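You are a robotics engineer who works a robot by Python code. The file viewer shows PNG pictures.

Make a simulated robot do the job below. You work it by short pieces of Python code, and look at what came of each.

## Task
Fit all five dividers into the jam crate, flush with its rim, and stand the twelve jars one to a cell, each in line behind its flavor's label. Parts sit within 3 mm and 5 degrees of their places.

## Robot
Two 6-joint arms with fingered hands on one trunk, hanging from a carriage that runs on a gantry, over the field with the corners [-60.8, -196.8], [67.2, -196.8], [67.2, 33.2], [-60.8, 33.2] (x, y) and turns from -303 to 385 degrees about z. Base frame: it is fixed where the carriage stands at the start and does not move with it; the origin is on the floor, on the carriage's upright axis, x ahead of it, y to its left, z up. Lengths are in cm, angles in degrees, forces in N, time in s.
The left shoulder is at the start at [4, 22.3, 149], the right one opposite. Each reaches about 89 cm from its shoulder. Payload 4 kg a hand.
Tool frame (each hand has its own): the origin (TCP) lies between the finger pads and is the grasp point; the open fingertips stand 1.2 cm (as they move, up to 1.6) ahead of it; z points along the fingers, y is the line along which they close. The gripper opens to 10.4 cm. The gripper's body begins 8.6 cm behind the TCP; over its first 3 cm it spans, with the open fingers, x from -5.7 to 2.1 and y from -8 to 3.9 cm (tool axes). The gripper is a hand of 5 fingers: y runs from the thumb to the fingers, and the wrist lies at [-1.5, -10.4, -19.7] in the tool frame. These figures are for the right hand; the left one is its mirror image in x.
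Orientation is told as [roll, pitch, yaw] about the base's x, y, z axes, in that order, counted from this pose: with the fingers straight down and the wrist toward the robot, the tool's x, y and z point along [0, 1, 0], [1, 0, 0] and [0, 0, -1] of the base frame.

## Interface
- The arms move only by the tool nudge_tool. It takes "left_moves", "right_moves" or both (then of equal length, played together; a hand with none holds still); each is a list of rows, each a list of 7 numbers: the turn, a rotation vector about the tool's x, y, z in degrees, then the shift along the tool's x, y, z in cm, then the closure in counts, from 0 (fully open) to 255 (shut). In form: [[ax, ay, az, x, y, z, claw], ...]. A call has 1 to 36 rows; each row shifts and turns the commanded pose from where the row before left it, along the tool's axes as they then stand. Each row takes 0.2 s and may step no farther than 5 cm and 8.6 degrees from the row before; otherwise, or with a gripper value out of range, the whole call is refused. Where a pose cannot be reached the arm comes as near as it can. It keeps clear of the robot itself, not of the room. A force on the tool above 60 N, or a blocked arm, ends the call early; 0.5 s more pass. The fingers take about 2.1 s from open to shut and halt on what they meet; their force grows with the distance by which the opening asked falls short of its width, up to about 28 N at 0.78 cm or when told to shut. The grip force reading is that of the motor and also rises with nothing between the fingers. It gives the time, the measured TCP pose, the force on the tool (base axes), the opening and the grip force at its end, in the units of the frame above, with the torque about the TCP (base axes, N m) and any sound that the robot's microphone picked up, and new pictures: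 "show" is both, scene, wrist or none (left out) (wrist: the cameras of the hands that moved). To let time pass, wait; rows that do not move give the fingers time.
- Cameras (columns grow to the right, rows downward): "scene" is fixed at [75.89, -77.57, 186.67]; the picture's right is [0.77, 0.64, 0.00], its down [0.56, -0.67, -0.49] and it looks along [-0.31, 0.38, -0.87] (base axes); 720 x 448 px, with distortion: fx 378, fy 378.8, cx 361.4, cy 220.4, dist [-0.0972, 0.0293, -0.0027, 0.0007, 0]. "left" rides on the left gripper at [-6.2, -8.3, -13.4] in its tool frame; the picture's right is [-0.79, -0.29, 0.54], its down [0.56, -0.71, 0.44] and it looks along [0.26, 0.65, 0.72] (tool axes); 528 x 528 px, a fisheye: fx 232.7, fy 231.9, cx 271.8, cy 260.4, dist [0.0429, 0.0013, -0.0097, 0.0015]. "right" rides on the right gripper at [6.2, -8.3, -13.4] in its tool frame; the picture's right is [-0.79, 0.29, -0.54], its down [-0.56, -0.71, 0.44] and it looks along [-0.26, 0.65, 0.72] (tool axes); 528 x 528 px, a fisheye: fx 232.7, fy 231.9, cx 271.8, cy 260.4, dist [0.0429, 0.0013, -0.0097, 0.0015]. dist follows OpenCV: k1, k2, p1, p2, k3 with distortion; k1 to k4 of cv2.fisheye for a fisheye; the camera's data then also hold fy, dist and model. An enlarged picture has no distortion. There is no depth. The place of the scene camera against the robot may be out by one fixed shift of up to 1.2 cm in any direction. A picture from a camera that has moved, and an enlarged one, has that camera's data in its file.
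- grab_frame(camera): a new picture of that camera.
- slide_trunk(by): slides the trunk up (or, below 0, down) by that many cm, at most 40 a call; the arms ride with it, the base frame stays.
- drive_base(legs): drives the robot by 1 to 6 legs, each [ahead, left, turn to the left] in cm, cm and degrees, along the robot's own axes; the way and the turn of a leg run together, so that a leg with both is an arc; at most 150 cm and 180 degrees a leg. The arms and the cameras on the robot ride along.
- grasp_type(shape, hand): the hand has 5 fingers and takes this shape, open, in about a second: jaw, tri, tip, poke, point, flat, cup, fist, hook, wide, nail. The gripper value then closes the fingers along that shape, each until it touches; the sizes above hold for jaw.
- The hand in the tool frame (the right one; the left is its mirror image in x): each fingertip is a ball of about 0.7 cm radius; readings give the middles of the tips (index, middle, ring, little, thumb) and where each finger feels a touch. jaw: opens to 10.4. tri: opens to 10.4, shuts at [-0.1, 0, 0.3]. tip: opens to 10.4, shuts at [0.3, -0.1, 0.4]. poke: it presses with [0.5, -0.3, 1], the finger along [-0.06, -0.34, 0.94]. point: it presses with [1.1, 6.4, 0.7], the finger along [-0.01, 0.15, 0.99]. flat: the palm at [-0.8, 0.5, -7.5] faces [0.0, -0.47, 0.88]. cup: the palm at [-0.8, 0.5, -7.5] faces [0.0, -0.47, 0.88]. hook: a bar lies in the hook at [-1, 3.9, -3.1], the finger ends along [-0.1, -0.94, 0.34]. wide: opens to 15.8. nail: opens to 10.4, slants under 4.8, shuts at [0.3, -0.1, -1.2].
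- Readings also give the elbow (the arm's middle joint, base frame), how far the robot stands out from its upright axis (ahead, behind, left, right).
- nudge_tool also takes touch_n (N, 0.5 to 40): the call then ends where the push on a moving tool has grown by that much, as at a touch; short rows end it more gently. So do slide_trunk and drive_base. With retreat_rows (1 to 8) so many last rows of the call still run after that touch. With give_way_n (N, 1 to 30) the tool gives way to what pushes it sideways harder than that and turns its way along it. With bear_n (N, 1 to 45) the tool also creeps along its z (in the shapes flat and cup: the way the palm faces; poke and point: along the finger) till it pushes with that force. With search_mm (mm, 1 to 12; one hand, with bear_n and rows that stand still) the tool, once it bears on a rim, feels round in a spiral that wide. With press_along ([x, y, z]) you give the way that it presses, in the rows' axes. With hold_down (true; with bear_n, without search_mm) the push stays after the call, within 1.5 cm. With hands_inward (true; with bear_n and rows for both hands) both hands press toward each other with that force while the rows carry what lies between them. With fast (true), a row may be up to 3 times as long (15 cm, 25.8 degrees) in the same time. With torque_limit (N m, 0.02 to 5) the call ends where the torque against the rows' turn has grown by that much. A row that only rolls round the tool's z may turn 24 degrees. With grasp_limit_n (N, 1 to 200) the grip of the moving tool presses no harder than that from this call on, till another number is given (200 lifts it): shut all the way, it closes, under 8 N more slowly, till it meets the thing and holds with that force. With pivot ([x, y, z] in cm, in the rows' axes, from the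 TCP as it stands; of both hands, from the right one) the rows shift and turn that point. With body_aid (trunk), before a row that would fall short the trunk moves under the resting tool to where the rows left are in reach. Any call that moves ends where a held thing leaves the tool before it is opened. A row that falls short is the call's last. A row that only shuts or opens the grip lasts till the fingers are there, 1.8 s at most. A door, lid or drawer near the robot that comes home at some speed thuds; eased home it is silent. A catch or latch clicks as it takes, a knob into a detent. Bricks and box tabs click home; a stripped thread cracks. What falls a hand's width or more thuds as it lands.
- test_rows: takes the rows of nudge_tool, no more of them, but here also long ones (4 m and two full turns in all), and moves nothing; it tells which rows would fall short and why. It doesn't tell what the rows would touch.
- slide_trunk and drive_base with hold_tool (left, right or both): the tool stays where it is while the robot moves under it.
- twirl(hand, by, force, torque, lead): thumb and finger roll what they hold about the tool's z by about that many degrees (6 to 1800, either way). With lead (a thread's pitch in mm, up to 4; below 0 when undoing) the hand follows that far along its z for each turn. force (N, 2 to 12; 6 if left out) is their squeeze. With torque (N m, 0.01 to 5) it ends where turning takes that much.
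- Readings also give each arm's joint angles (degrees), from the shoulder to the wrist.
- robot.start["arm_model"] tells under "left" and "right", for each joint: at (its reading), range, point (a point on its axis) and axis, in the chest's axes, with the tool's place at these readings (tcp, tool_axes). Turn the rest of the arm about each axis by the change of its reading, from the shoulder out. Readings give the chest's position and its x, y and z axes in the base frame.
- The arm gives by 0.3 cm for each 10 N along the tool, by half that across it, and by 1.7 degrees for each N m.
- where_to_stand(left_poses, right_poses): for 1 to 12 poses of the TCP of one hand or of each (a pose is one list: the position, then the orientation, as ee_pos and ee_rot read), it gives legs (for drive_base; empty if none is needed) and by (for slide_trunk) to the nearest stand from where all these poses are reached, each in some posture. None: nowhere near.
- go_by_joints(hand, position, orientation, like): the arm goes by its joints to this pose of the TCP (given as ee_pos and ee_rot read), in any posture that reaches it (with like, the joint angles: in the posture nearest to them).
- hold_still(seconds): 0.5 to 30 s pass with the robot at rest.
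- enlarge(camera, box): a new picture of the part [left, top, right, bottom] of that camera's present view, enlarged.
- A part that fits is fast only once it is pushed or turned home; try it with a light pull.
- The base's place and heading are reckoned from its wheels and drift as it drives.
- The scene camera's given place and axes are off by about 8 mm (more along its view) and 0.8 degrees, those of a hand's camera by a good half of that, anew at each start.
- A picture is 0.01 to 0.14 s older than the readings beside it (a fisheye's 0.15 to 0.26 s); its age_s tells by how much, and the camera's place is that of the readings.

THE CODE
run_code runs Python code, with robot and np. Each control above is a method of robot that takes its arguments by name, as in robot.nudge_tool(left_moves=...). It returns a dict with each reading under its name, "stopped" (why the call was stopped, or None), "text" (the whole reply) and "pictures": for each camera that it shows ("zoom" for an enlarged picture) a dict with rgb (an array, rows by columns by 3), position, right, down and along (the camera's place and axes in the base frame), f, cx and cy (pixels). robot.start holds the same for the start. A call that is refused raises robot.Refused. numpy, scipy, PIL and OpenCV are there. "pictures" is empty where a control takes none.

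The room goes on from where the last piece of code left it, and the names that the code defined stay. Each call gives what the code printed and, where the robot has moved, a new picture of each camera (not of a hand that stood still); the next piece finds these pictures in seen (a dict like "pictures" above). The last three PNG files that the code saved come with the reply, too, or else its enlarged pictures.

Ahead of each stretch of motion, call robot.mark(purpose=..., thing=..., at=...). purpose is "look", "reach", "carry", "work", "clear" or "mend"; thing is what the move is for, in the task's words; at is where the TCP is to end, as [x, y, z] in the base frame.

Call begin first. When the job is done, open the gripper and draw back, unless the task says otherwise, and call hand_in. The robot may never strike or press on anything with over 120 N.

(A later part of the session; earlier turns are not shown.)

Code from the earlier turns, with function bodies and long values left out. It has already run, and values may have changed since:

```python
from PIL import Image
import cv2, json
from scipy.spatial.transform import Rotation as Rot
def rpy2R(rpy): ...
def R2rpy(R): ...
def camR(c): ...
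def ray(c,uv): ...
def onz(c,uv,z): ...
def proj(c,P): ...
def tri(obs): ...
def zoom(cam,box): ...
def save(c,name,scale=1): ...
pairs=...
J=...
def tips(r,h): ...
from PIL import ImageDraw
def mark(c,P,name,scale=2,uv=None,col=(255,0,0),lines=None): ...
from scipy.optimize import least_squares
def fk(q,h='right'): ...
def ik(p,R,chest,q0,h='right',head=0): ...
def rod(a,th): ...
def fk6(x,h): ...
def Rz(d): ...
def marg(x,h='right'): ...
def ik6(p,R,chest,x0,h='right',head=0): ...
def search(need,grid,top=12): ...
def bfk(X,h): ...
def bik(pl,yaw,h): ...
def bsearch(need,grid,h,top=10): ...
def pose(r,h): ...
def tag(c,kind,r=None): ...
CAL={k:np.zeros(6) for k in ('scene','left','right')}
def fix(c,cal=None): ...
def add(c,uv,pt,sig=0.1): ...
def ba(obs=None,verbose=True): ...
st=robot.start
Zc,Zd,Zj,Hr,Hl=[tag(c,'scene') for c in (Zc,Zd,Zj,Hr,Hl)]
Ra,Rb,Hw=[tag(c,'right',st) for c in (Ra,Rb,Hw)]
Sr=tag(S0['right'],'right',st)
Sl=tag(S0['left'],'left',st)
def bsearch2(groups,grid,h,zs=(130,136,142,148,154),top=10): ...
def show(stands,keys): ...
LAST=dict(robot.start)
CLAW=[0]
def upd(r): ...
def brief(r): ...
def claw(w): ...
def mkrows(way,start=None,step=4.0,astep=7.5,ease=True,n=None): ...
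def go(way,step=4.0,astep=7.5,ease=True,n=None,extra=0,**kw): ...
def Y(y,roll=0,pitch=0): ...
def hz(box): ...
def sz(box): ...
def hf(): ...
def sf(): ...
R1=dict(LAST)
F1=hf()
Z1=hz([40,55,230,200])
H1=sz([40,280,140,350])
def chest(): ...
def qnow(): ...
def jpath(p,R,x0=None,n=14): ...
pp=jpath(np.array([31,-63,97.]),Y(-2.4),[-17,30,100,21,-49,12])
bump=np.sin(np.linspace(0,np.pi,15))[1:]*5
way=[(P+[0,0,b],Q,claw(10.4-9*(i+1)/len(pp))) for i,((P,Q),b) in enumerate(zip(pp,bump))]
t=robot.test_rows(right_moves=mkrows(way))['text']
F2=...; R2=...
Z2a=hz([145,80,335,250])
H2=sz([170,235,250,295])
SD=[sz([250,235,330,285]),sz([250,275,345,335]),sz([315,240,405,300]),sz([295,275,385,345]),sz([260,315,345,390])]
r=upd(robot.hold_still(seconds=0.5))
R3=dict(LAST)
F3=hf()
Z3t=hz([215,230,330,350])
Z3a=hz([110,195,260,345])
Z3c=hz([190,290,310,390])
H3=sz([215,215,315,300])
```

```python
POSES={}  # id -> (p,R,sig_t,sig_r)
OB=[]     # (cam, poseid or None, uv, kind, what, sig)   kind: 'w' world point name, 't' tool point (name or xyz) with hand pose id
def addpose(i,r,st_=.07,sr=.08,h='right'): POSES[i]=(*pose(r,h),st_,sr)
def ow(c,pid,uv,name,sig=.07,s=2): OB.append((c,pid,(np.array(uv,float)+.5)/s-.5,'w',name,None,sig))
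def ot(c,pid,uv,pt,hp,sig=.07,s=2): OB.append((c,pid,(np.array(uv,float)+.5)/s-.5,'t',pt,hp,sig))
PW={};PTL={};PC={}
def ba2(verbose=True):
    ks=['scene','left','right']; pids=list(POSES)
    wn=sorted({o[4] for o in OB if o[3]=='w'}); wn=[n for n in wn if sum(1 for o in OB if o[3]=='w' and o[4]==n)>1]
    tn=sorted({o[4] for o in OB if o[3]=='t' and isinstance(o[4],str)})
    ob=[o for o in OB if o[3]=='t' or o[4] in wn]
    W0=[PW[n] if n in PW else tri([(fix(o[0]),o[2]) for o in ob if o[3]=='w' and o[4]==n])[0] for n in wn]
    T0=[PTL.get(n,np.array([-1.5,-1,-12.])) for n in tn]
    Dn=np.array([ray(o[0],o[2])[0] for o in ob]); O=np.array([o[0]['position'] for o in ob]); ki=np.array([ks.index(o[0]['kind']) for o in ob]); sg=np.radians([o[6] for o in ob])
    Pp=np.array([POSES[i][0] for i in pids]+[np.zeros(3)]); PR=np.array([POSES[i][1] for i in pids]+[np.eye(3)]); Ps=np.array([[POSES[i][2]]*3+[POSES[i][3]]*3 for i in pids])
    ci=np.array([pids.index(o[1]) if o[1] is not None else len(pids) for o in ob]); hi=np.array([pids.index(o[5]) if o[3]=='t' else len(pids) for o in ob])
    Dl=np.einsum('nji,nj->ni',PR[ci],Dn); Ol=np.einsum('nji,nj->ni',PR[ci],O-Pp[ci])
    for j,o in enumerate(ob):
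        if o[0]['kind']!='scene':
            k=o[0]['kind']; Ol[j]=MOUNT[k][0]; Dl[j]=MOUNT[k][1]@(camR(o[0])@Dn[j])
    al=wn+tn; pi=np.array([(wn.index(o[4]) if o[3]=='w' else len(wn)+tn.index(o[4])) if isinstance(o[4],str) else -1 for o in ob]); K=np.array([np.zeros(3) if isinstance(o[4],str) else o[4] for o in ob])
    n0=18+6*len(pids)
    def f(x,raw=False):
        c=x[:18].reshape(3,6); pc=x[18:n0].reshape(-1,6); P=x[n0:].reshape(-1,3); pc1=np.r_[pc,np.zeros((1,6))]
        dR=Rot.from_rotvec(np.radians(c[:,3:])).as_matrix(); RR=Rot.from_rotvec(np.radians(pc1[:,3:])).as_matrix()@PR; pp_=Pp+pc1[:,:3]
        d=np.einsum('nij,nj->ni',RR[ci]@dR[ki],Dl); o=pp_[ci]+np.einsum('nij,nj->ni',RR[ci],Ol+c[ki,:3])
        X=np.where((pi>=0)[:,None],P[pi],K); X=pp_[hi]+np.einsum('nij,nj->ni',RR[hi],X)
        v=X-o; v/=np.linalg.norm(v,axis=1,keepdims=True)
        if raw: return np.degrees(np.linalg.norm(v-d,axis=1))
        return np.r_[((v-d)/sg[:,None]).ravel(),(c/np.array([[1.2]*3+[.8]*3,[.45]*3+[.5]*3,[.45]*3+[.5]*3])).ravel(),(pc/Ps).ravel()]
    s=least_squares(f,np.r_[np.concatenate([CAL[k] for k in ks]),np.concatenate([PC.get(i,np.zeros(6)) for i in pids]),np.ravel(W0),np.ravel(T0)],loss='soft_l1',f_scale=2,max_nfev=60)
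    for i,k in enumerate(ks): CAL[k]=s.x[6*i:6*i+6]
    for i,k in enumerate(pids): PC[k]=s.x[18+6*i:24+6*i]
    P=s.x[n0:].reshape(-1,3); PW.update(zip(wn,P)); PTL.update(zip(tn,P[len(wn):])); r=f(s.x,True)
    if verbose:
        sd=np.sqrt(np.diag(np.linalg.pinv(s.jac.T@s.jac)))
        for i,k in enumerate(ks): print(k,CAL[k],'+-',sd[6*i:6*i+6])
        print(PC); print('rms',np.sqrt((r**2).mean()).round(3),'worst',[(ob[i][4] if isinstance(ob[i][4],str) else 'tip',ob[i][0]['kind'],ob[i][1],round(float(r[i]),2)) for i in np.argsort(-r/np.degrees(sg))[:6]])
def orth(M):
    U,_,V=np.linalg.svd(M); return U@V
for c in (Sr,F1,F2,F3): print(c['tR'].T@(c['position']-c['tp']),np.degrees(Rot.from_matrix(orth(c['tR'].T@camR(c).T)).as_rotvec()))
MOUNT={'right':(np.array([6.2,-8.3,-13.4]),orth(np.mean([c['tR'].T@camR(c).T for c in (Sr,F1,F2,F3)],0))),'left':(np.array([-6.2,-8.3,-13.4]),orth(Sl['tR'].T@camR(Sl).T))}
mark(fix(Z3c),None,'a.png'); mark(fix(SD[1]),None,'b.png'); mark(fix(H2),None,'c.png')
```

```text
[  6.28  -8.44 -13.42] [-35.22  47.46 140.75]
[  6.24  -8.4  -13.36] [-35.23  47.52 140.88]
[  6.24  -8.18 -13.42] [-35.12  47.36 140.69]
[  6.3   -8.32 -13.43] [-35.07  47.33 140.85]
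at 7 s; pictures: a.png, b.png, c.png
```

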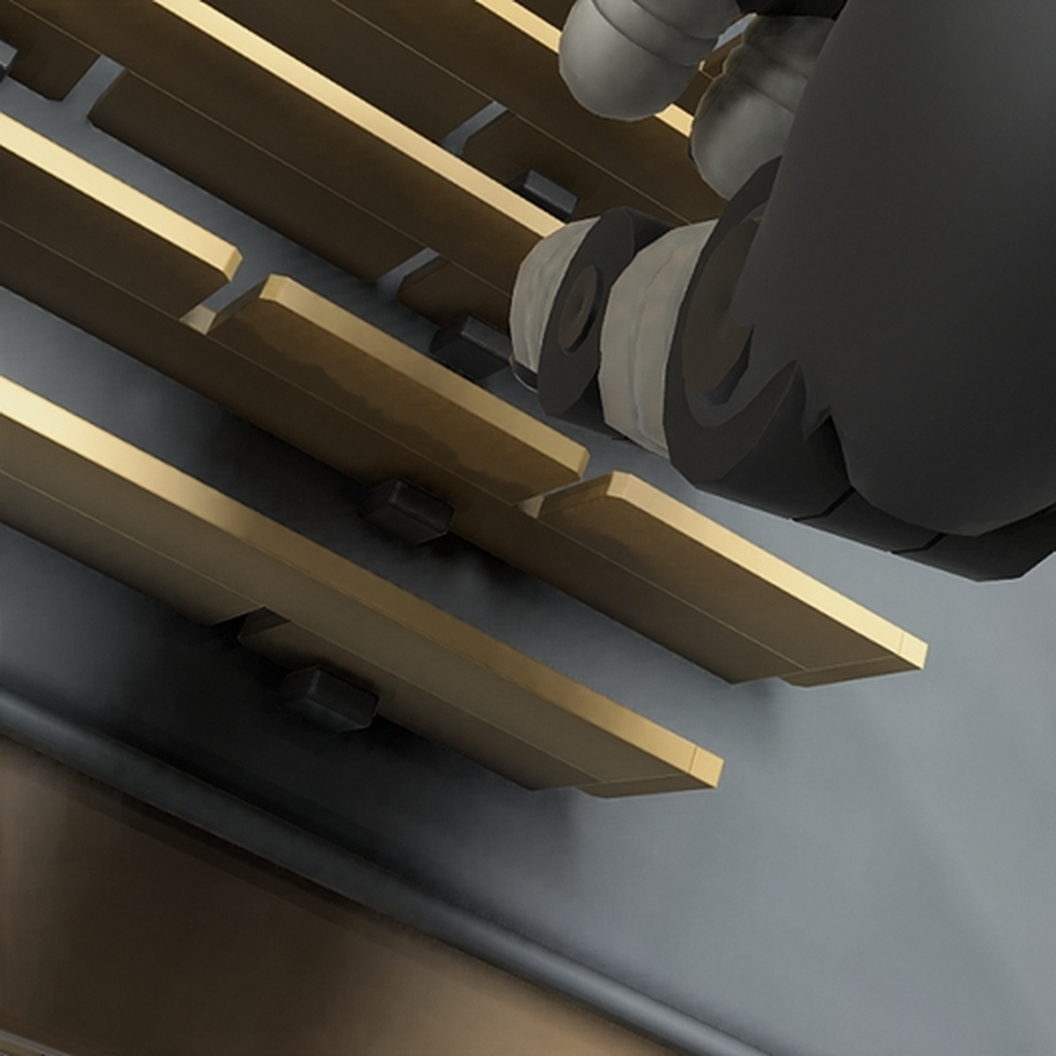

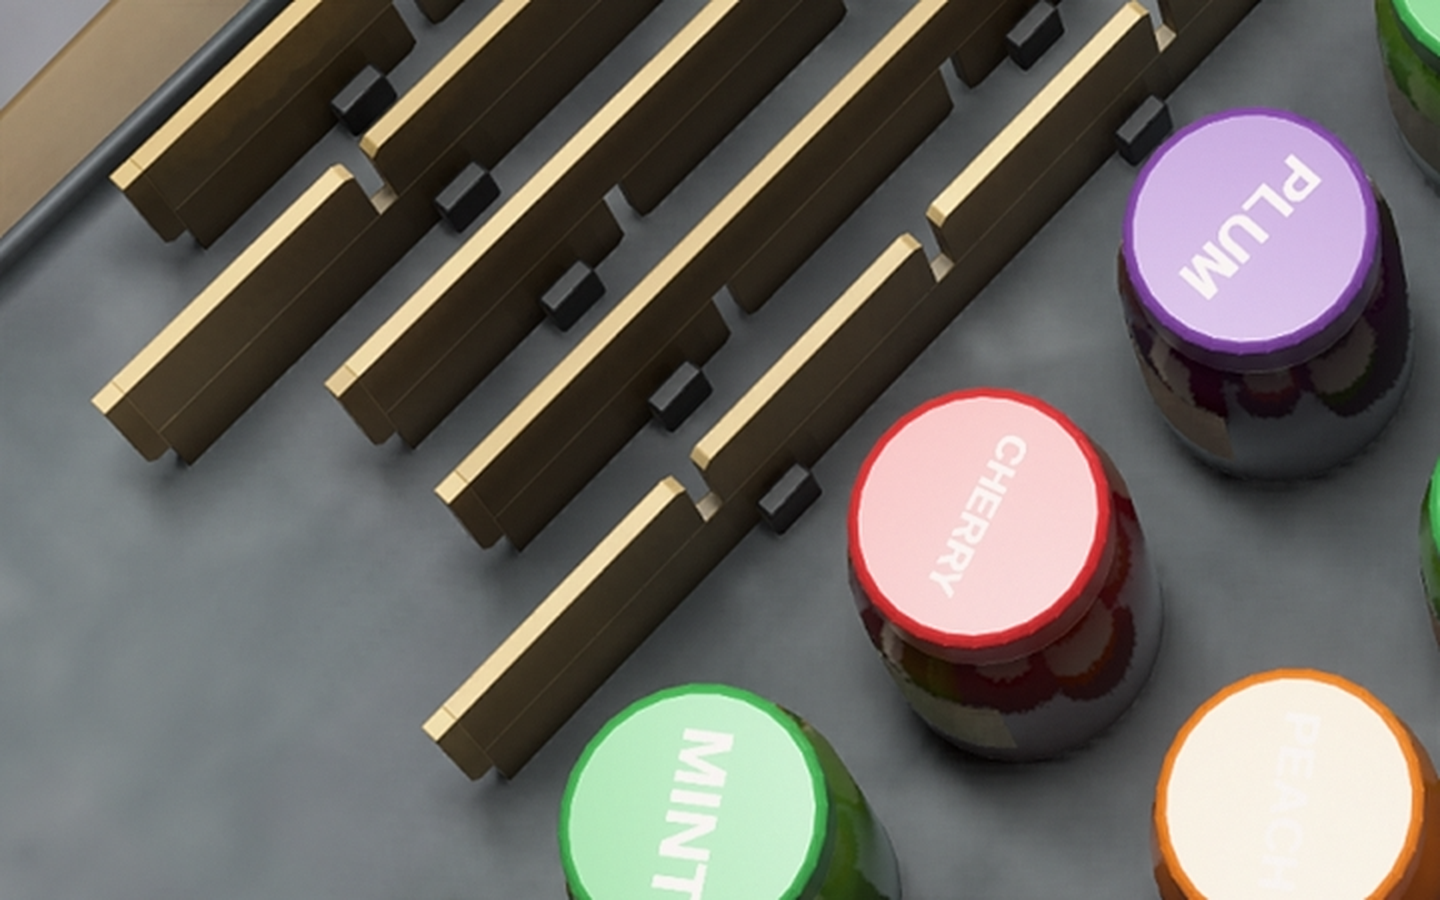

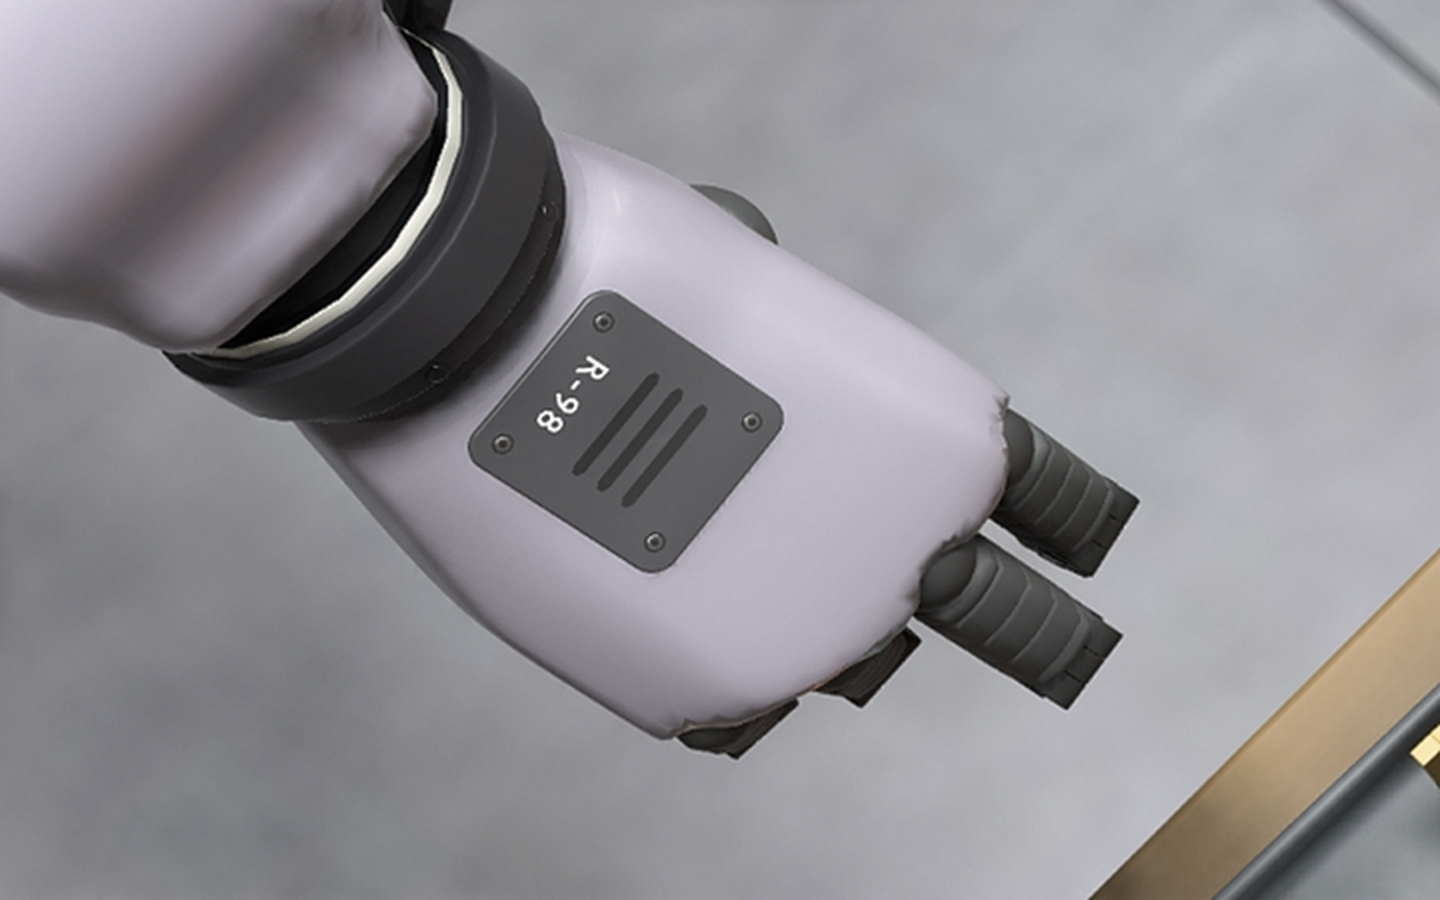

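```python
MOUNT['right']=(np.array([6.24,-8.33,-13.40]),MOUNT['right'][1])
def campose(c):
    k=c['kind']; R=orth(camR(c).T)@MOUNT[k][1].T; return c['position']-R@MOUNT[k][0],R
print('cam-derived vs readings')
for c in (Sr,F1,F2,F3): p,R=campose(c); print(p,R2rpy(R),'|',c['tp'],R2rpy(c['tR']))
p1,Q1=campose(F1); p2,Q2=campose(F2); p3,Q3=campose(F3)
def compose(p,Q,pa,Qa,pb,Qb): return p+Q@Qa.T@(pb-pa),Q@Qa.T@Qb
pc2=compose(p1,Q1,*pose(R1,'right'),way[8][0],way[8][1]); print('pred2',pc2[0],R2rpy(pc2[1]))
pc3=compose(*pc2,*pose(R2,'right'),way[-1][0],way[-1][1]); print('pred3',pc3[0],R2rpy(pc3[1]))
POSES.clear(); OB.clear()
POSES['s']=(*campose(Sr),.3,.15); POSES['1']=(*campose(F1),.15,.1); POSES['2']=(*campose(F2),.3,.5); POSES['2s']=(*campose(F2),.15,.2); POSES['3']=(*campose(F3),.05,.05)
for n,uv in dict(d1p=(188.5,653),d2p=(144,417),d3p=(425,398),d4p=(516,297.5),d5p=(467.5,124.5),s21=(462,657),s22=(738,811),s51=(692,353),s52=(906,493)).items(): ow(Z3a,'3',uv,n)
for n,uv in dict(d1m=(720.5,774),d2m=(925.5,657),s22=(199,320)).items(): ow(Z3c,'3',uv,n)
for n,uv in dict(d1p=(142.5,437.5),d2p=(143,301),d3p=(324,341),d4p=(400.5,299.5),d5p=(392,185.5),d1m=(706.5,946),d3m=(826.5,812),d4m=(878,752),d5m=(993,763.5)).items(): ow(Z2a,'2',uv,n)
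for n,uv in dict(d1p=(1142,267),d2p=(1294,256.5),d3p=(1295.5,398),d4p=(1375,464.5),d1m=(630.5,755),s21=(1147,452),s22=(987,604),s51=(1380,652),s52=(1221,815)).items(): ow(H3,None,uv,n,.03)
for n,uv in dict(d1m=(117,184),d2m=(98,406),d3m=(331,391),d4m=(441,497),d5m=(429,735),s51=(1164,40),s52=(941,268)).items(): ow(SD[1],None,uv,n,.03)
for n,uv in dict(d1p=(255,580),d2p=(270,530),d3p=(414,581),d4p=(478,583),d5p=(481,541),d1m=(655,863),d2m=(751,882),d3m=(744,833),d4m=(780,817),d5m=(853,838)).items(): ow(Z1,'1',uv,n,.1)
for k,v in pairs.items():
    for e,(s,r) in zip('pm',v): ow(Ra,'s',r,k+e,.2,1)
for i,(s,r) in enumerate(J): ow(Zj,None,s,'j%d'%i,.08,1); ow(Rb,'s',r,'j%d'%i,.2,1)
for c,hp,uvs in ((Hr,'s',[(491.5,212),(597.5,310.5),(508,386.5),(400,289.5)]),(H1,'1',[(394.5,216),(545.5,336),(415,442),(262,323)]),(H2,'2s',[(603,321.5),(751,421),(654,541),(502,443)]),(H3,'3',[(592.5,92),(684.5,195),(601,267),(507.5,163.5)])):
    for j,uv in enumerate(uvs): ot(c,None,uv,'scr%d'%j,hp,.02)
ft=np.array(R3['right_fingertips']); f0=np.array(st['right_fingertips'])
ot(Z3t,'3',(409,500),ft[0],'3',.25); ot(Z3t,'3',(547,592),ft[1],'3',.4)
for i,uv in ((0,(378,293)),(1,(447,338)),(4,(207,860))): ot(Hw,'s',uv,f0[i],'s',.5)
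for i,uv in ((0,(1015,580)),(2,(880,708)),(3,(755,748))): ot(Hr,None,uv,f0[i],'s',.12)
ot(H1,None,(1222,608),f0[0],'1',.1)
POSES['sl']=(*campose(Sl),.3,.15); fl=np.array(st['left_fingertips'])
for i,uv in ((0,(753,778)),(4,(408,592))): ot(Hl,None,uv,fl[i],'sl',.1)
ba2()
for k,v in PW.items(): print(k,v)
print(PTL)
```

```text
cam-derived vs readings
[ 22.96 -79.76 101.58] [ 0.06 -0.04  0.01] | [ 23.06 -79.79 101.55] [0.1 0.  0. ]
[  14.85 -101.48  101.57] [ 0.12 -0.09 -0.21] | [  14.91 -101.47  101.6 ] [ 0.1  0.  -0.1]
[ 20.98 -74.81  92.57] [ 6.41 18.03  9.22] | [ 20.84 -74.84  92.6 ] [ 6.4 18.   9.1]
[ 31.17 -63.1   97.04] [-0.14  0.08 -2.51] | [ 31.18 -63.17  97.03] [-0.2  0.  -2.5]
pred2 [ 20.96 -74.93  92.7 ] [ 6.45 18.    8.96]
pred3 [ 31.16 -63.12  97.11] [ 0.05  0.01 -2.56]
scene [-0.85 -0.93  0.93 -1.04 -0.08 -0.29] +- [0.63 0.47 0.47 0.24 0.39 0.16]
left [ 0. -0.  0. -0.  0. -0.] +- [0.45 0.45 0.45 0.5  0.5  0.5 ]
right [-0.66  0.02 -0.67  0.06  0.27 -0.03] +- [0.1  0.14 0.13 0.37 0.24 0.16]
{'s': array([ 0.16,  0.  ,  0.04, -0.07,  0.02, -0.02]), '1': array([ 0.03,  0.1 , -0.02,  0.02,  0.02,  0.08]), '2': array([-0.14, -0.18,  0.13, -0.12,  0.12,  0.03]), '2s': array([-0.03, -0.01,  0.02,  0.  , -0.01, -0.  ]), '3': array([-0.  , -0.  , -0.01,  0.01, -0.01, -0.01]), 'sl': array([ 0.06, -0.02, -0.03, -0.  , -0.  ,  0.  ])}
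rms 0.104 worst [('d1m', 'right', 's', 0.29), ('tip', 'scene', None, 0.14), ('tip', 'right', 's', 0.68), ('d5m', 'scene', None, 0.04), ('d4m', 'right', 's', 0.26), ('tip', 'scene', None, 0.14)]
d1m [ 29.8  -71.96  85.78]
d1p [ 30.56 -52.67  85.8 ]
d2m [ 32.75 -75.19  85.8 ]
d2p [ 33.74 -49.68  85.83]
d3m [ 35.96 -72.23  85.74]
d3p [ 36.73 -52.94  85.81]
d4m [ 39.03 -72.3   85.78]
d4p [ 39.82 -53.03  85.78]
d5m [ 42.   -75.52  85.7 ]
d5p [ 43.04 -50.    85.75]
j0 [ 48.79 -45.04  88.71]
j1 [ 56.52 -45.25  88.61]
j10 [ 47.41 -80.83  88.48]
j11 [ 55.21 -81.24  88.76]
j2 [ 48.53 -52.22  88.39]
j3 [ 56.25 -52.46  88.47]
j4 [ 48.33 -59.37  88.49]
j5 [ 56.11 -59.72  88.58]
j6 [ 48.08 -66.63  88.54]
j7 [ 55.96 -66.86  88.7 ]
j8 [ 47.79 -73.72  88.49]
j9 [ 55.51 -73.98  88.61]
s21 [ 33.54 -56.14  83.14]
s22 [ 33.23 -62.47  83.3 ]
s51 [ 42.79 -56.49  83.18]
s52 [ 42.52 -62.77  83.23]
{'scr0': array([ -0.49,  -2.45, -13.25]), 'scr1': array([ -0.52,   0.02, -11.41]), 'scr2': array([ -2.93,  -0.04, -11.4 ]), 'scr3': array([ -2.91,  -2.52, -13.2 ])}
at 7 s; pictures: none, as the robot has not moved
```

```python
def cam(c):
    """calibrated camera; for hand cameras also the tool pose"""
    c=dict(c)
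    if c['kind']!='scene': c['tp'],c['tR']=campose(c)
    return fix(c)
def toolray(c,uv,s=2):
    c=cam(c); d=ray(c,(np.array(uv,float)+.5)/s-.5)[0]; return c['tR'].T@(c['position']-c['tp']),c['tR'].T@d
for n,uv,x in (('idx DIP',(440,305),1.45),('idx PIP',(600,95),1.65),('th IP',(365,765),.75),('th MP',(505,800),1.0)):
    o,d=toolray(Z3t,uv); print(n,o+d*(x-o[0])/d[0])
```

```text
idx DIP [ 1.45  2.57 -0.8 ]
idx PIP [ 1.65  3.48 -3.22]
th IP [ 0.75 -2.02 -1.45]
th MP [ 1.   -3.24 -4.45]
at 7 s; pictures: none, as the robot has not moved
```

```python
for n,uv,x in (('idx DIP c',(485,345),.75),('mid DIP',(615,410),-1.05),('mid PIP',(800,195),-1.1)):
    o,d=toolray(Z3t,uv); print(n,o+d*(x-o[0])/d[0])
p3,Q3=campose(F3)
for n,uv in (('idx PIP out',(925,385)),('mid PIP out',(890,482)),('ring out',(778,483)),('little out',(675,497))):
    c=cam(H3); d=Q3.T@ray(c,np.array(uv)/2)[0]; o=Q3.T@(c['position']-p3)
    print(n,[(o+d*(z-o[2])/d[2]) for z in (-3,-4.5)])
def ortho(c,ctr,size,z,res=.02,yaw=0,fixed=False):
    c=c if fixed else cam(c); w,h=int(size[0]/res),int(size[1]/res)
    a=(np.arange(w)-w/2)*res; b=-(np.arange(h)-h/2)*res; A,B=np.meshgrid(a,b)
    P=np.stack([A,B,0*A],-1).reshape(-1,3)@Rz(yaw).T+[ctr[0],ctr[1],z]
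    uv=proj(c,P).reshape(h,w,2).astype(np.float32)
    return cv2.remap(c['rgb'],uv[...,0],uv[...,1],cv2.INTER_CUBIC)
def grid(im,ctr,size,res=.02,step=1):
    im=Image.fromarray(im); d=ImageDraw.Draw(im,'RGBA')
    for x in np.arange(np.ceil(ctr[0]-size[0]/2),ctr[0]+size[0]/2,step):
        u=(x-ctr[0]+size[0]/2)/res; d.line([u,0,u,im.height],fill=(0,255,255,70)); d.text((u+2,2),'%g'%x,fill=(255,255,0))
    for y in np.arange(np.ceil(ctr[1]-size[1]/2),ctr[1]+size[1]/2,step):
        v=(ctr[1]+size[1]/2-y)/res; d.line([0,v,im.width,v],fill=(0,255,255,70)); d.text((2,v+2),'%g'%y,fill=(255,255,0))
    return np.array(im)
save(grid(ortho(SD[3],(50,-63),(18,16),88.55),(50,-63),(18,16)),'a.png')
mark(cam(H2),None,'b.png',1)
```

```text
idx DIP c [ 0.75  2.83 -0.37]
mid DIP [-1.05  3.62  0.29]
mid PIP [-1.1   5.27 -2.08]
idx PIP out [array([ 1.34,  3.63, -3.  ]), array([ 1.09,  4.32, -4.5 ])]
mid PIP out [array([-0.94,  4.87, -3.  ]), array([-1.16,  5.54, -4.5 ])]
ring out [array([-2.74,  2.87, -3.  ]), array([-2.93,  3.58, -4.5 ])]
little out [array([-4.62,  1.29, -3.  ]), array([-4.78,  2.03, -4.5 ])]
at 7 s; pictures: a.png, b.png
```

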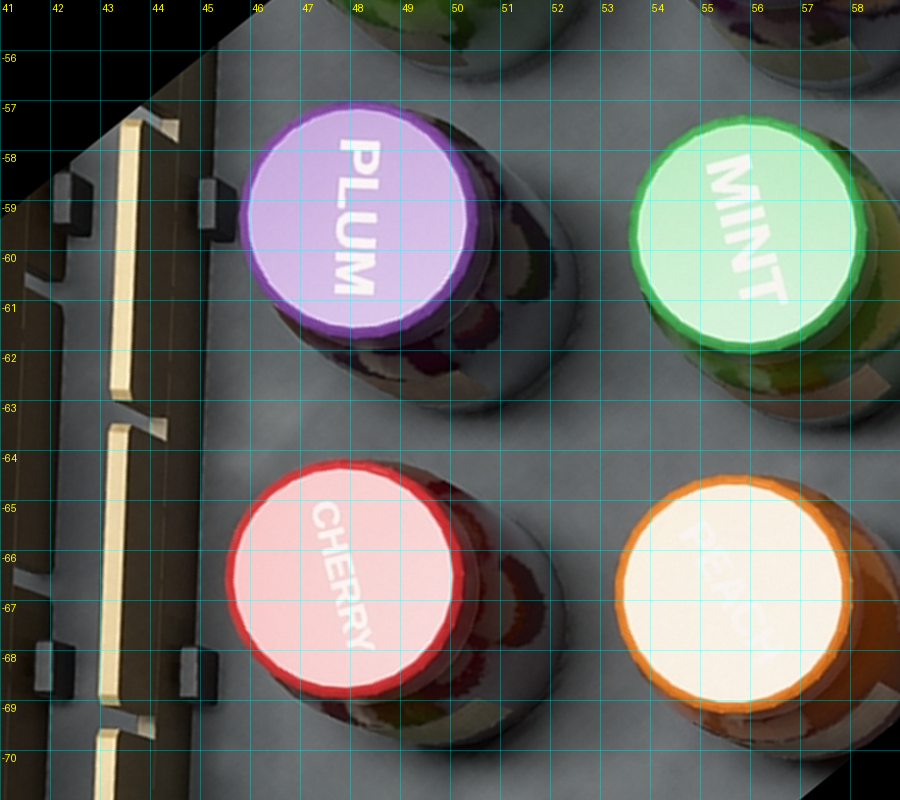

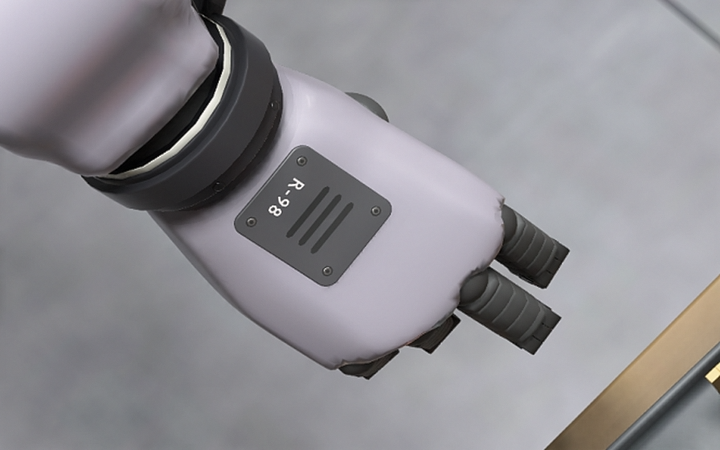

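```python
c=cam(Z3t); p3,Q3=campose(Z3t)
ims=[]
for al in (40,55,70,85):
    im=Image.fromarray(c['rgb']).resize((1056,1056),Image.LANCZOS); d=ImageDraw.Draw(im)
    for t in (ft[0],ft[1]):
        ax=np.array([0,np.sin(np.radians(al)),-np.cos(np.radians(al))]); e1=np.array([1.,0,0]); e2=np.cross(ax,e1)
        for s in (0,.5,1.0):
            th=np.linspace(0,2*np.pi,40)[:,None]; P=t+ax*s+.68*(np.cos(th)*e1+np.sin(th)*e2)
            d.line([tuple(x) for x in proj(c,p3+P@Q3.T)*2+.5],fill=(255,0,0))
    ims.append(np.array(im.crop((300,230,760,690))))
save(np.vstack([np.hstack(ims[:2]),np.hstack(ims[2:])]),'a.png')
```

```text
at 7 s; pictures: a.png
```

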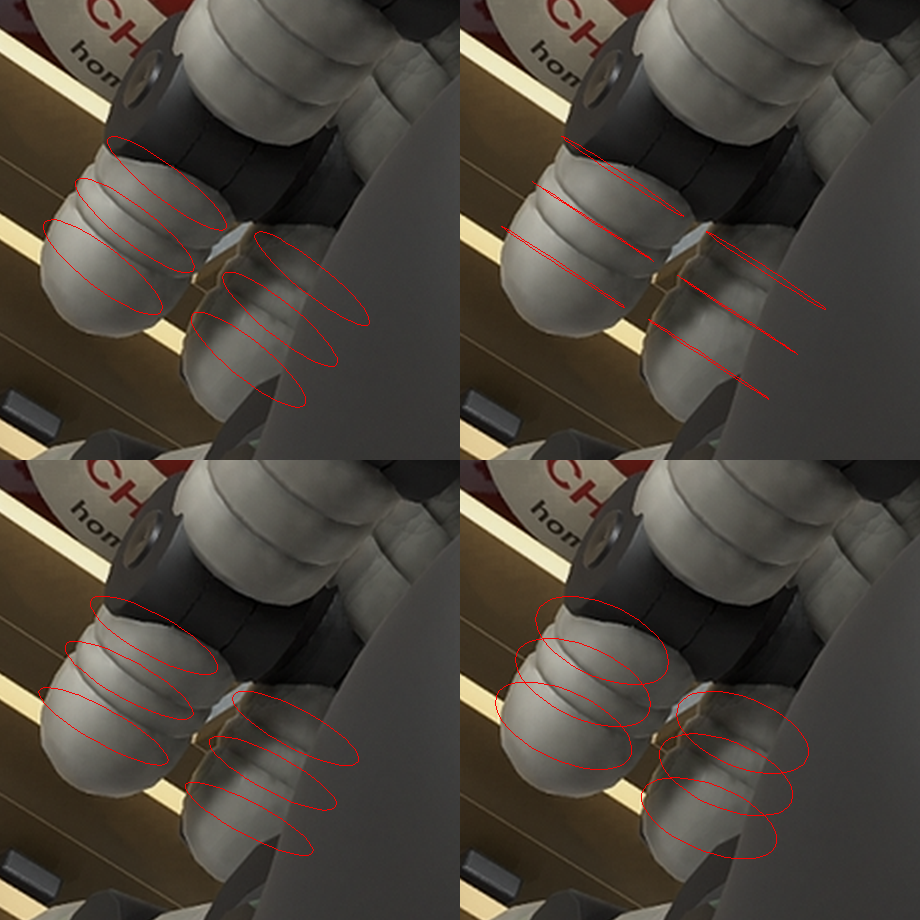

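```python
def cur():
    c=hf(); p,R=campose(c); p2,R2=pose(LAST,'right')
    return (p+p2)/2, orth(R+R2)
def go(way,step=4.0,astep=7.5,ease=True,n=None,extra=2,start=None,**kw):
    rows=mkrows(way,start=start or cur(),step=step,astep=astep,ease=ease,n=n); rows+=[[0,0,0,0,0,0,rows[-1][6]]]*extra
    r=upd(robot.nudge_tool(right_moves=rows,**kw)); CLAW[0]=rows[-1][6]; brief(r); return r
r=upd(robot.grasp_type(shape='tip',hand='right')); CLAW[0]=0; print(r['right_fingertips'],r['right_gripper_width'])
Rg=Y(-2.22); pin=np.array([.3,-.1,0])
tg=np.array([33.25,-62.44,89.5])-Rg@pin
r=go([(tg,Rg,claw(1.15))],n=9,extra=3); print(r['right_fingertips'],tg)
R4=dict(LAST); F4=hf(); Z4t=hz([205,235,325,355]); Z4a=hz([70,140,230,300]); Z4c=hz([250,310,370,410]); H4=sz([225,225,315,305])
mark(cam(Z4t),np.r_[tips(LAST,'right')],'a.png',lines=[(PW['d2m'],PW['d2p']),(PW['d3m'],PW['d3p'])]); mark(cam(H4),tips(LAST,'right'),'b.png'); mark(cam(Z4a),[PW['d%dp'%i] for i in range(1,6)],'c.png')
```

```text
[[1.1, 5.64, 0.37], [-0.97, -0.41, -4.48], [-2.71, -0.73, -5.47], [-4.2, -1.06, -6.13], [-0.08, -5.77, 0.2]] 9.65
t 10.8 stop: None | pos [33.29, -62.62, 89.52] rot [0.1, -0.1, -2.1] F [-0.8, 0.1, 0.2] T [0.0, -0.02, 0.02] w 0.91 gf 0.1 q [-11.0, 21.6, 0.0, 91.3, 19.4, -43.3, 3.6] chest [-8.15, -21.73, 149.01] {}
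[[0.7, 1.18, 0.46], [-0.97, -0.39, -4.71], [-2.71, -0.73, -5.47], [-4.2, -1.06, -6.13], [0.0, -1.36, 0.27]] [ 33.34 -62.74  89.5 ]
at 11 s; pictures: scene, right, a.png, b.png, c.png
```

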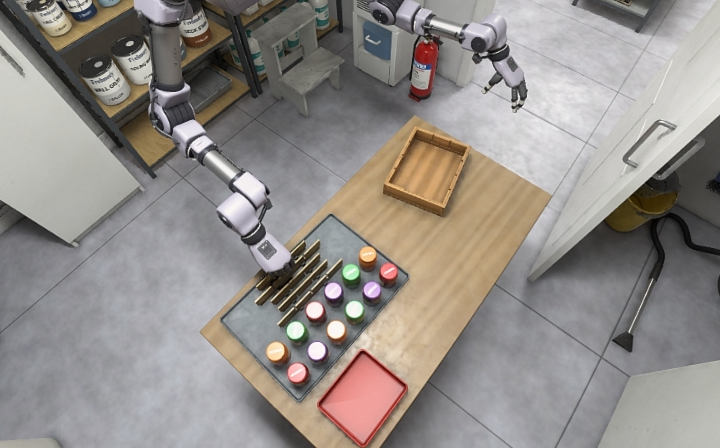

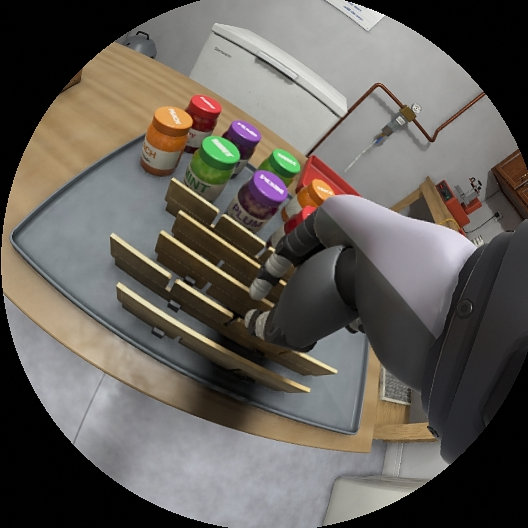

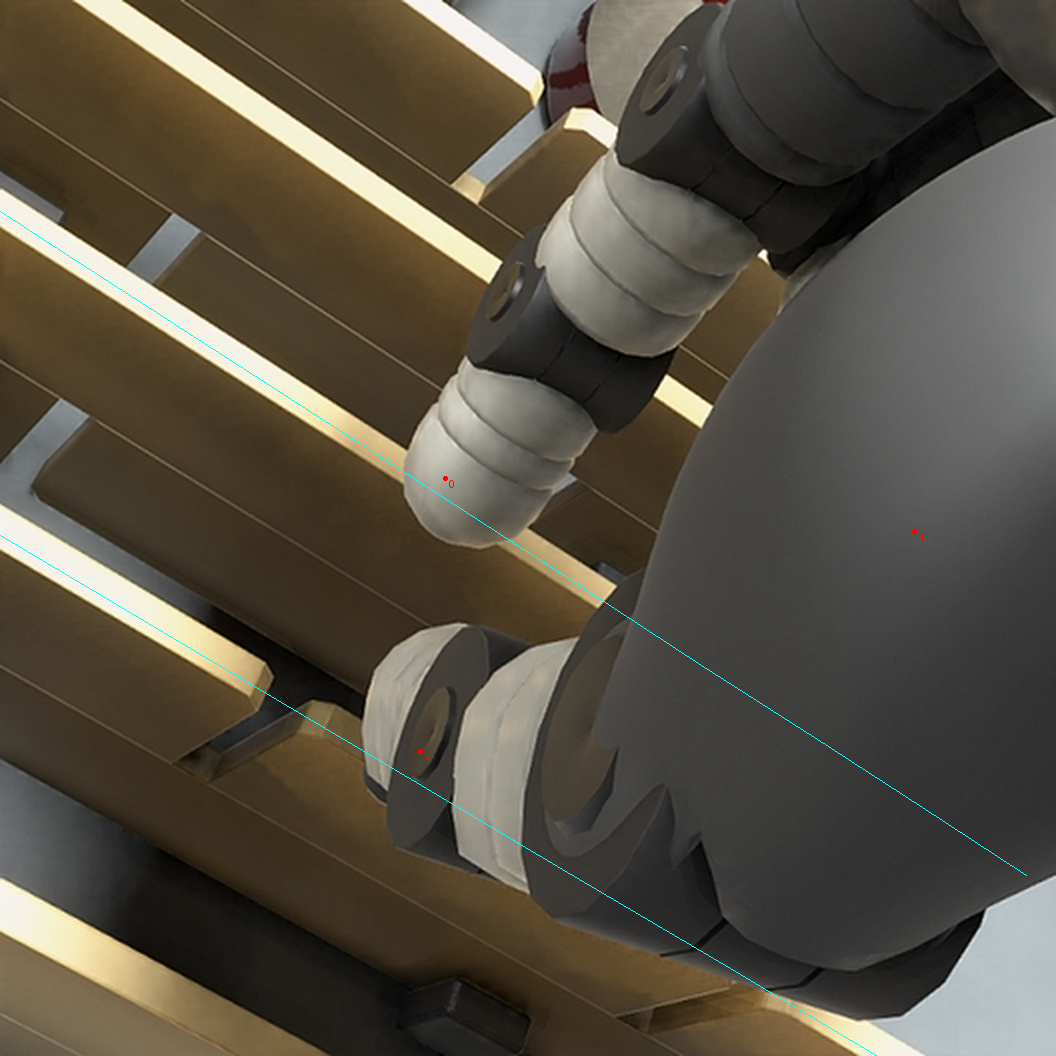

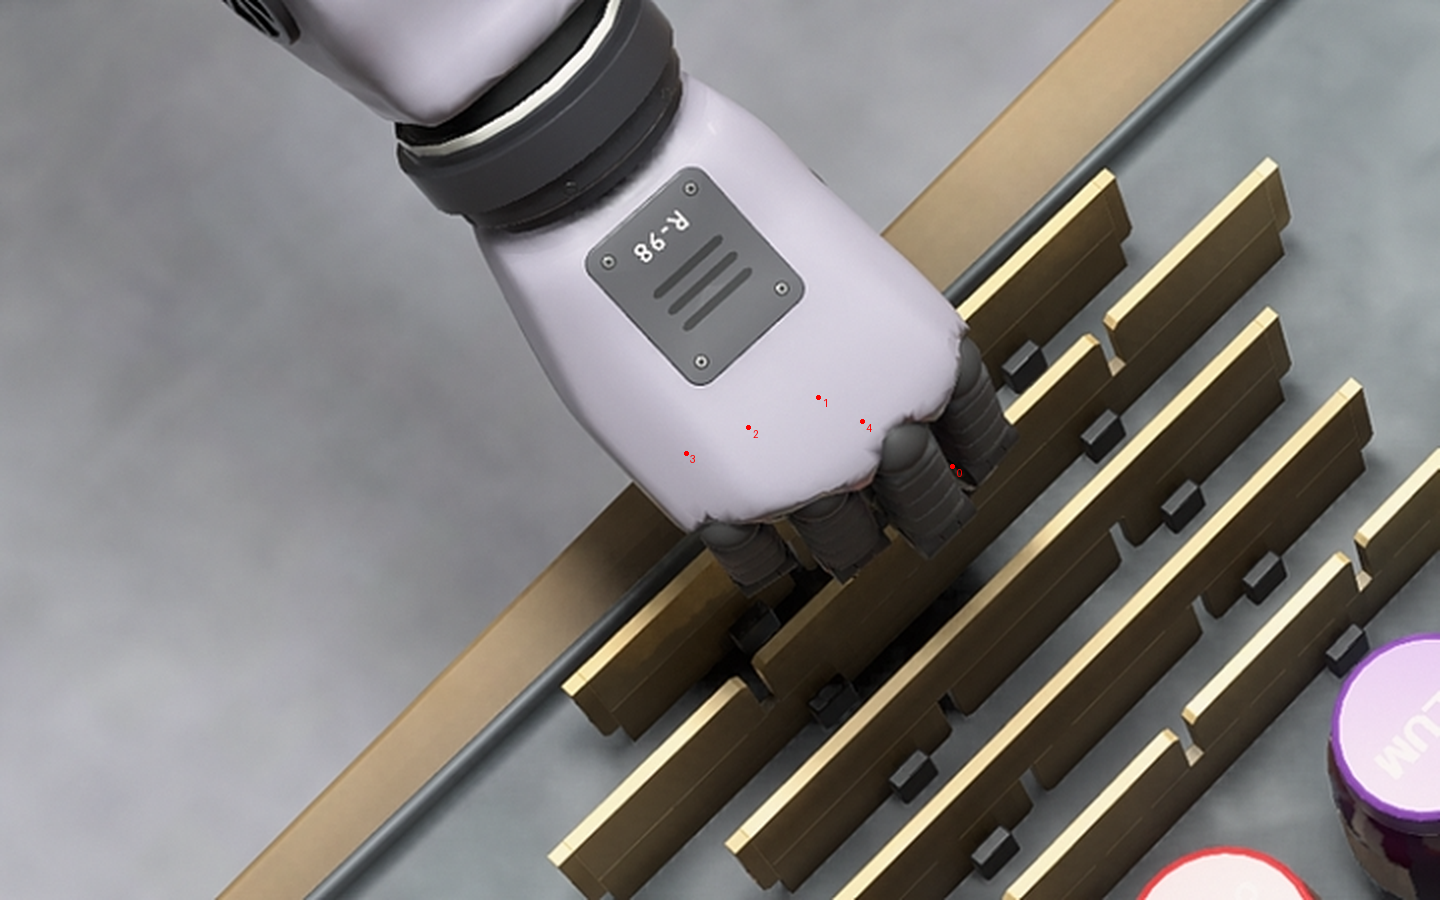

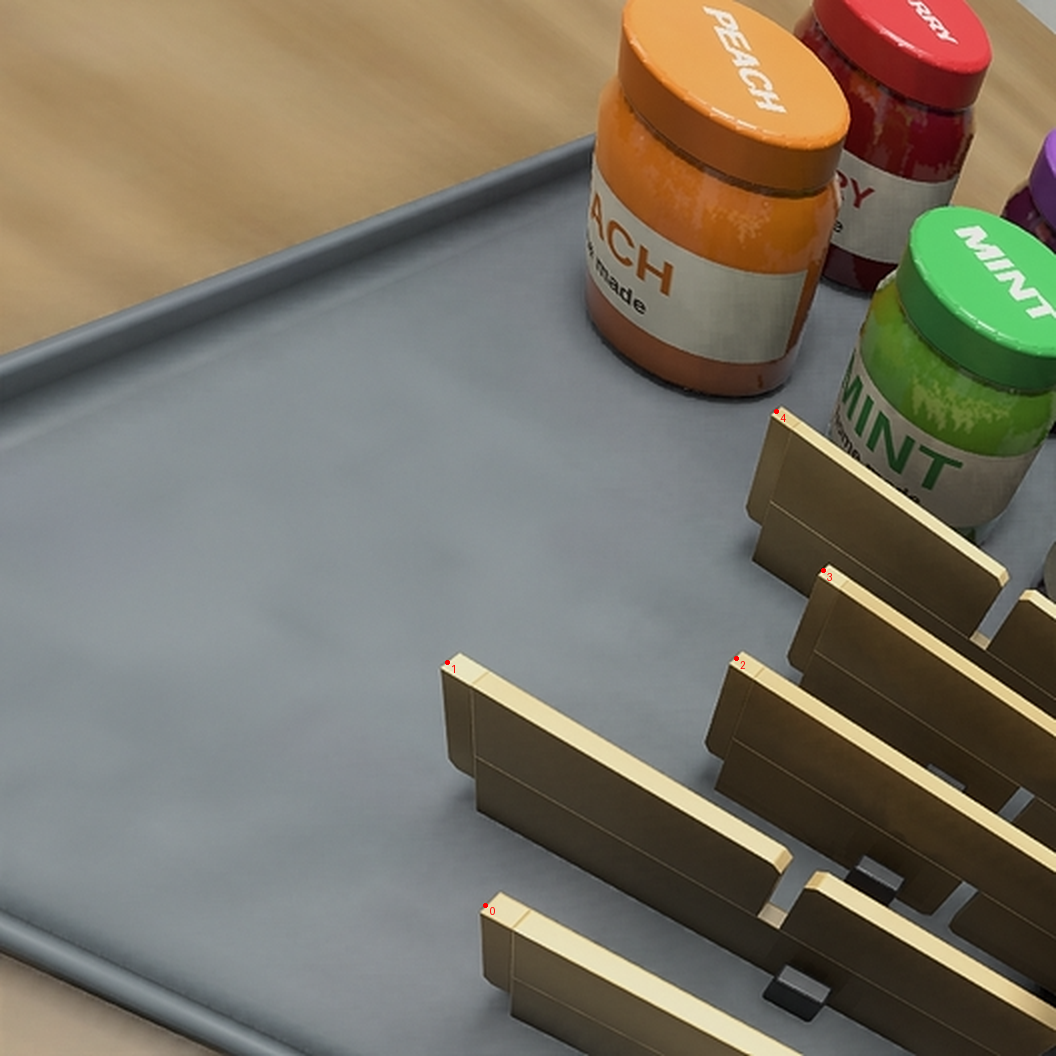

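```python
POSES['4']=(*campose(F4),.06,.06)
for n,uv in dict(d1p=(490,903),d2p=(450,661),d3p=(736,659),d4p=(824,570),d5p=(775,411),s21=(773,914),s51=(981,642)).items(): ow(Z4a,'4',uv,n)
ow(Z4t,'4',(198,764),'s22',.1); ow(Z4t,'4',(470,187),'s52',.1)
for j,uv in enumerate([(690.5,188.5),(781.5,288),(701,361.5),(608,261.5)]): ot(H4,None,uv,'scr%d'%j,'4',.02)
ba2()
for k in ('d2m','d2p','d5m','d5p'): print(k,PW[k])
ey=np.array([.63,1.85,.11]); ey/=np.linalg.norm(ey); ez=np.array([0,0,1.])-ey*ey[2]; ez/=np.linalg.norm(ez); RP=np.c_[np.cross(ey,ez),ey,ez]; PIN=np.array([.31,-.08,.36])
def pinch(p,yaw,pitch=0):
    R=Y(yaw,0,pitch)@RP.T; return np.array(p,float)-R@PIN,R
cen=(PW['d2m']+PW['d2p'])/2; u=PW['d2p']-PW['d2m']; u/=np.linalg.norm(u); yw=np.degrees(np.arctan2(-u[0],u[1])); print(cen,yw)
off=-PC['4'][:3]; print(off)
g=cen+u*1.1+[-.05,0,-.8]+off
pg,Rg=pinch(g,yw); print(pg,R2rpy(Rg))
r=go([(pg+[0,0,2.0],Rg,CLAW[0])],extra=0)
r=go([(pg,Rg,CLAW[0])],step=.7,touch_n=3,extra=2,start=(pg+[0,0,2.0],Rg)); print(r['text'])
Z5t=hz([205,235,325,355]); save(Z5t,'a.png',2)
```

```text
scene [-0.92 -1.09  0.95 -0.97 -0.13 -0.32] +- [0.57 0.42 0.42 0.22 0.34 0.16]
left [ 0. -0. -0. -0.  0. -0.] +- [0.45 0.45 0.45 0.5  0.5  0.5 ]
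right [-0.61 -0.03 -0.67 -0.03  0.15 -0.03] +- [0.09 0.12 0.13 0.3  0.21 0.16]
{'s': array([ 0.17,  0.  ,  0.04, -0.07,  0.03, -0.03]), '1': array([ 0.05,  0.1 , -0.01,  0.03,  0.02,  0.09]), '2': array([-0.12, -0.2 ,  0.11, -0.13,  0.18,  0.03]), '2s': array([ 0.02,  0.01, -0.01,  0.  ,  0.01,  0.01]), '3': array([ 0.01,  0.01, -0.02, -0.02, -0.  , -0.02]), 'sl': array([ 0.1 ,  0.03,  0.03, -0.  , -0.  ,  0.  ]), '4': array([-0.04, -0.02,  0.02,  0.03, -0.01,  0.  ])}
rms 0.104 worst [('tip', 'right', 's', 0.74), ('d5m', 'scene', None, 0.04), ('d1m', 'right', 's', 0.28), ('tip', 'scene', None, 0.14), ('d4m', 'right', 's', 0.25), ('tip', 'scene', None, 0.13)]
d2m [ 32.78 -75.2   85.82]
d2p [ 33.76 -49.67  85.8 ]
d5m [ 42.02 -75.54  85.73]
d5p [ 43.09 -49.96  85.69]
[ 33.27 -62.44  85.81] -2.2078479565336293
[ 0.04  0.02 -0.02]
[ 33.24 -61.63  85.35] [  1.04  -3.05 -21.04]
t 12.1 stop: None | pos [33.28, -61.65, 87.34] rot [1.2, -3.2, -21.0] F [0.3, 0.2, 0.0] T [-0.06, 0.01, -0.01] w 0.94 gf 0.1 q [-11.2, 13.5, 0.0, 85.4, -5.8, -37.2, 31.7] chest [-8.16, -21.74, 149.01] {}
t 13.7 stop: None | pos [33.05, -61.78, 85.17] rot [1.2, -3.2, -21.0] F [0.8, -0.7, -0.5] T [0.01, 0.01, 0.03] w 0.94 gf 0.0 q [-9.8, 12.7, 0.0, 80.1, -6.8, -33.2, 32.0] chest [-8.16, -21.73, 149.01] {}
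time: 13.7
left_ee_pos: [51.23, 20.63, 99.46]
left_ee_rot: [0.0, 0.0, -0.1]
left_wrist_force: [-0.2, -0.2, -0.2]
left_mean force: [0.02, -0.28, 0.22]
left_wrist_torque: [0.01, 0.01, -0.01]
left_gripper_width: 10.35
left_grasp_force: 0.0
left_shape: jaw
left_fingertips: [[-1.08, 5.84, 0.3], [1.0, 5.9, 0.43], [3.02, 5.91, -0.01], [5.55, 5.45, -1.74], [0.06, -5.92, 0.19]]
left_joint angles: [21.3, 19.4, 0.0, 72.8, 22.1, -58.2, -6.7]
left_elbow: [10.29, 12.06, 119.78]
right_ee_pos: [33.05, -61.78, 85.17]
right_ee_rot: [1.2, -3.2, -21.0]
right_wrist_force: [0.8, -0.7, -0.5]
right_mean force: [-0.15, 0.04, -0.49]
right_wrist_torque: [0.01, 0.01, 0.03]
right_gripper_width: 0.94
right_grasp_force: 0.0
right_shape: tip
right_fingertips: [[0.7, 1.18, 0.46], [-0.97, -0.39, -4.71], [-2.71, -0.73, -5.47], [-4.2, -1.06, -6.13], [0.0, -1.36, 0.27]]
right_joint angles: [-9.8, 12.7, 0.0, 80.1, -6.8, -33.2, 32.0]
right_elbow: [-6.63, -51.52, 115.48]
right joints allow a turn about the tool's z of: [160.0, -140.0]
trunk travel left (down, up): [-74.3, 5.7]
robot x, y, heading: [-8.01, -21.52, -0.3]
stands out: [66.8, 9.4, 48.7, 46.5]
chest position: [-8.16, -21.73, 149.01]
chest axes: [[1.0, -0.0019, -0.0001], [0.0019, 1.0, 0.0], [0.0001, 0.0, 1.0]]
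at 14 s; pictures: scene, right, a.png
```

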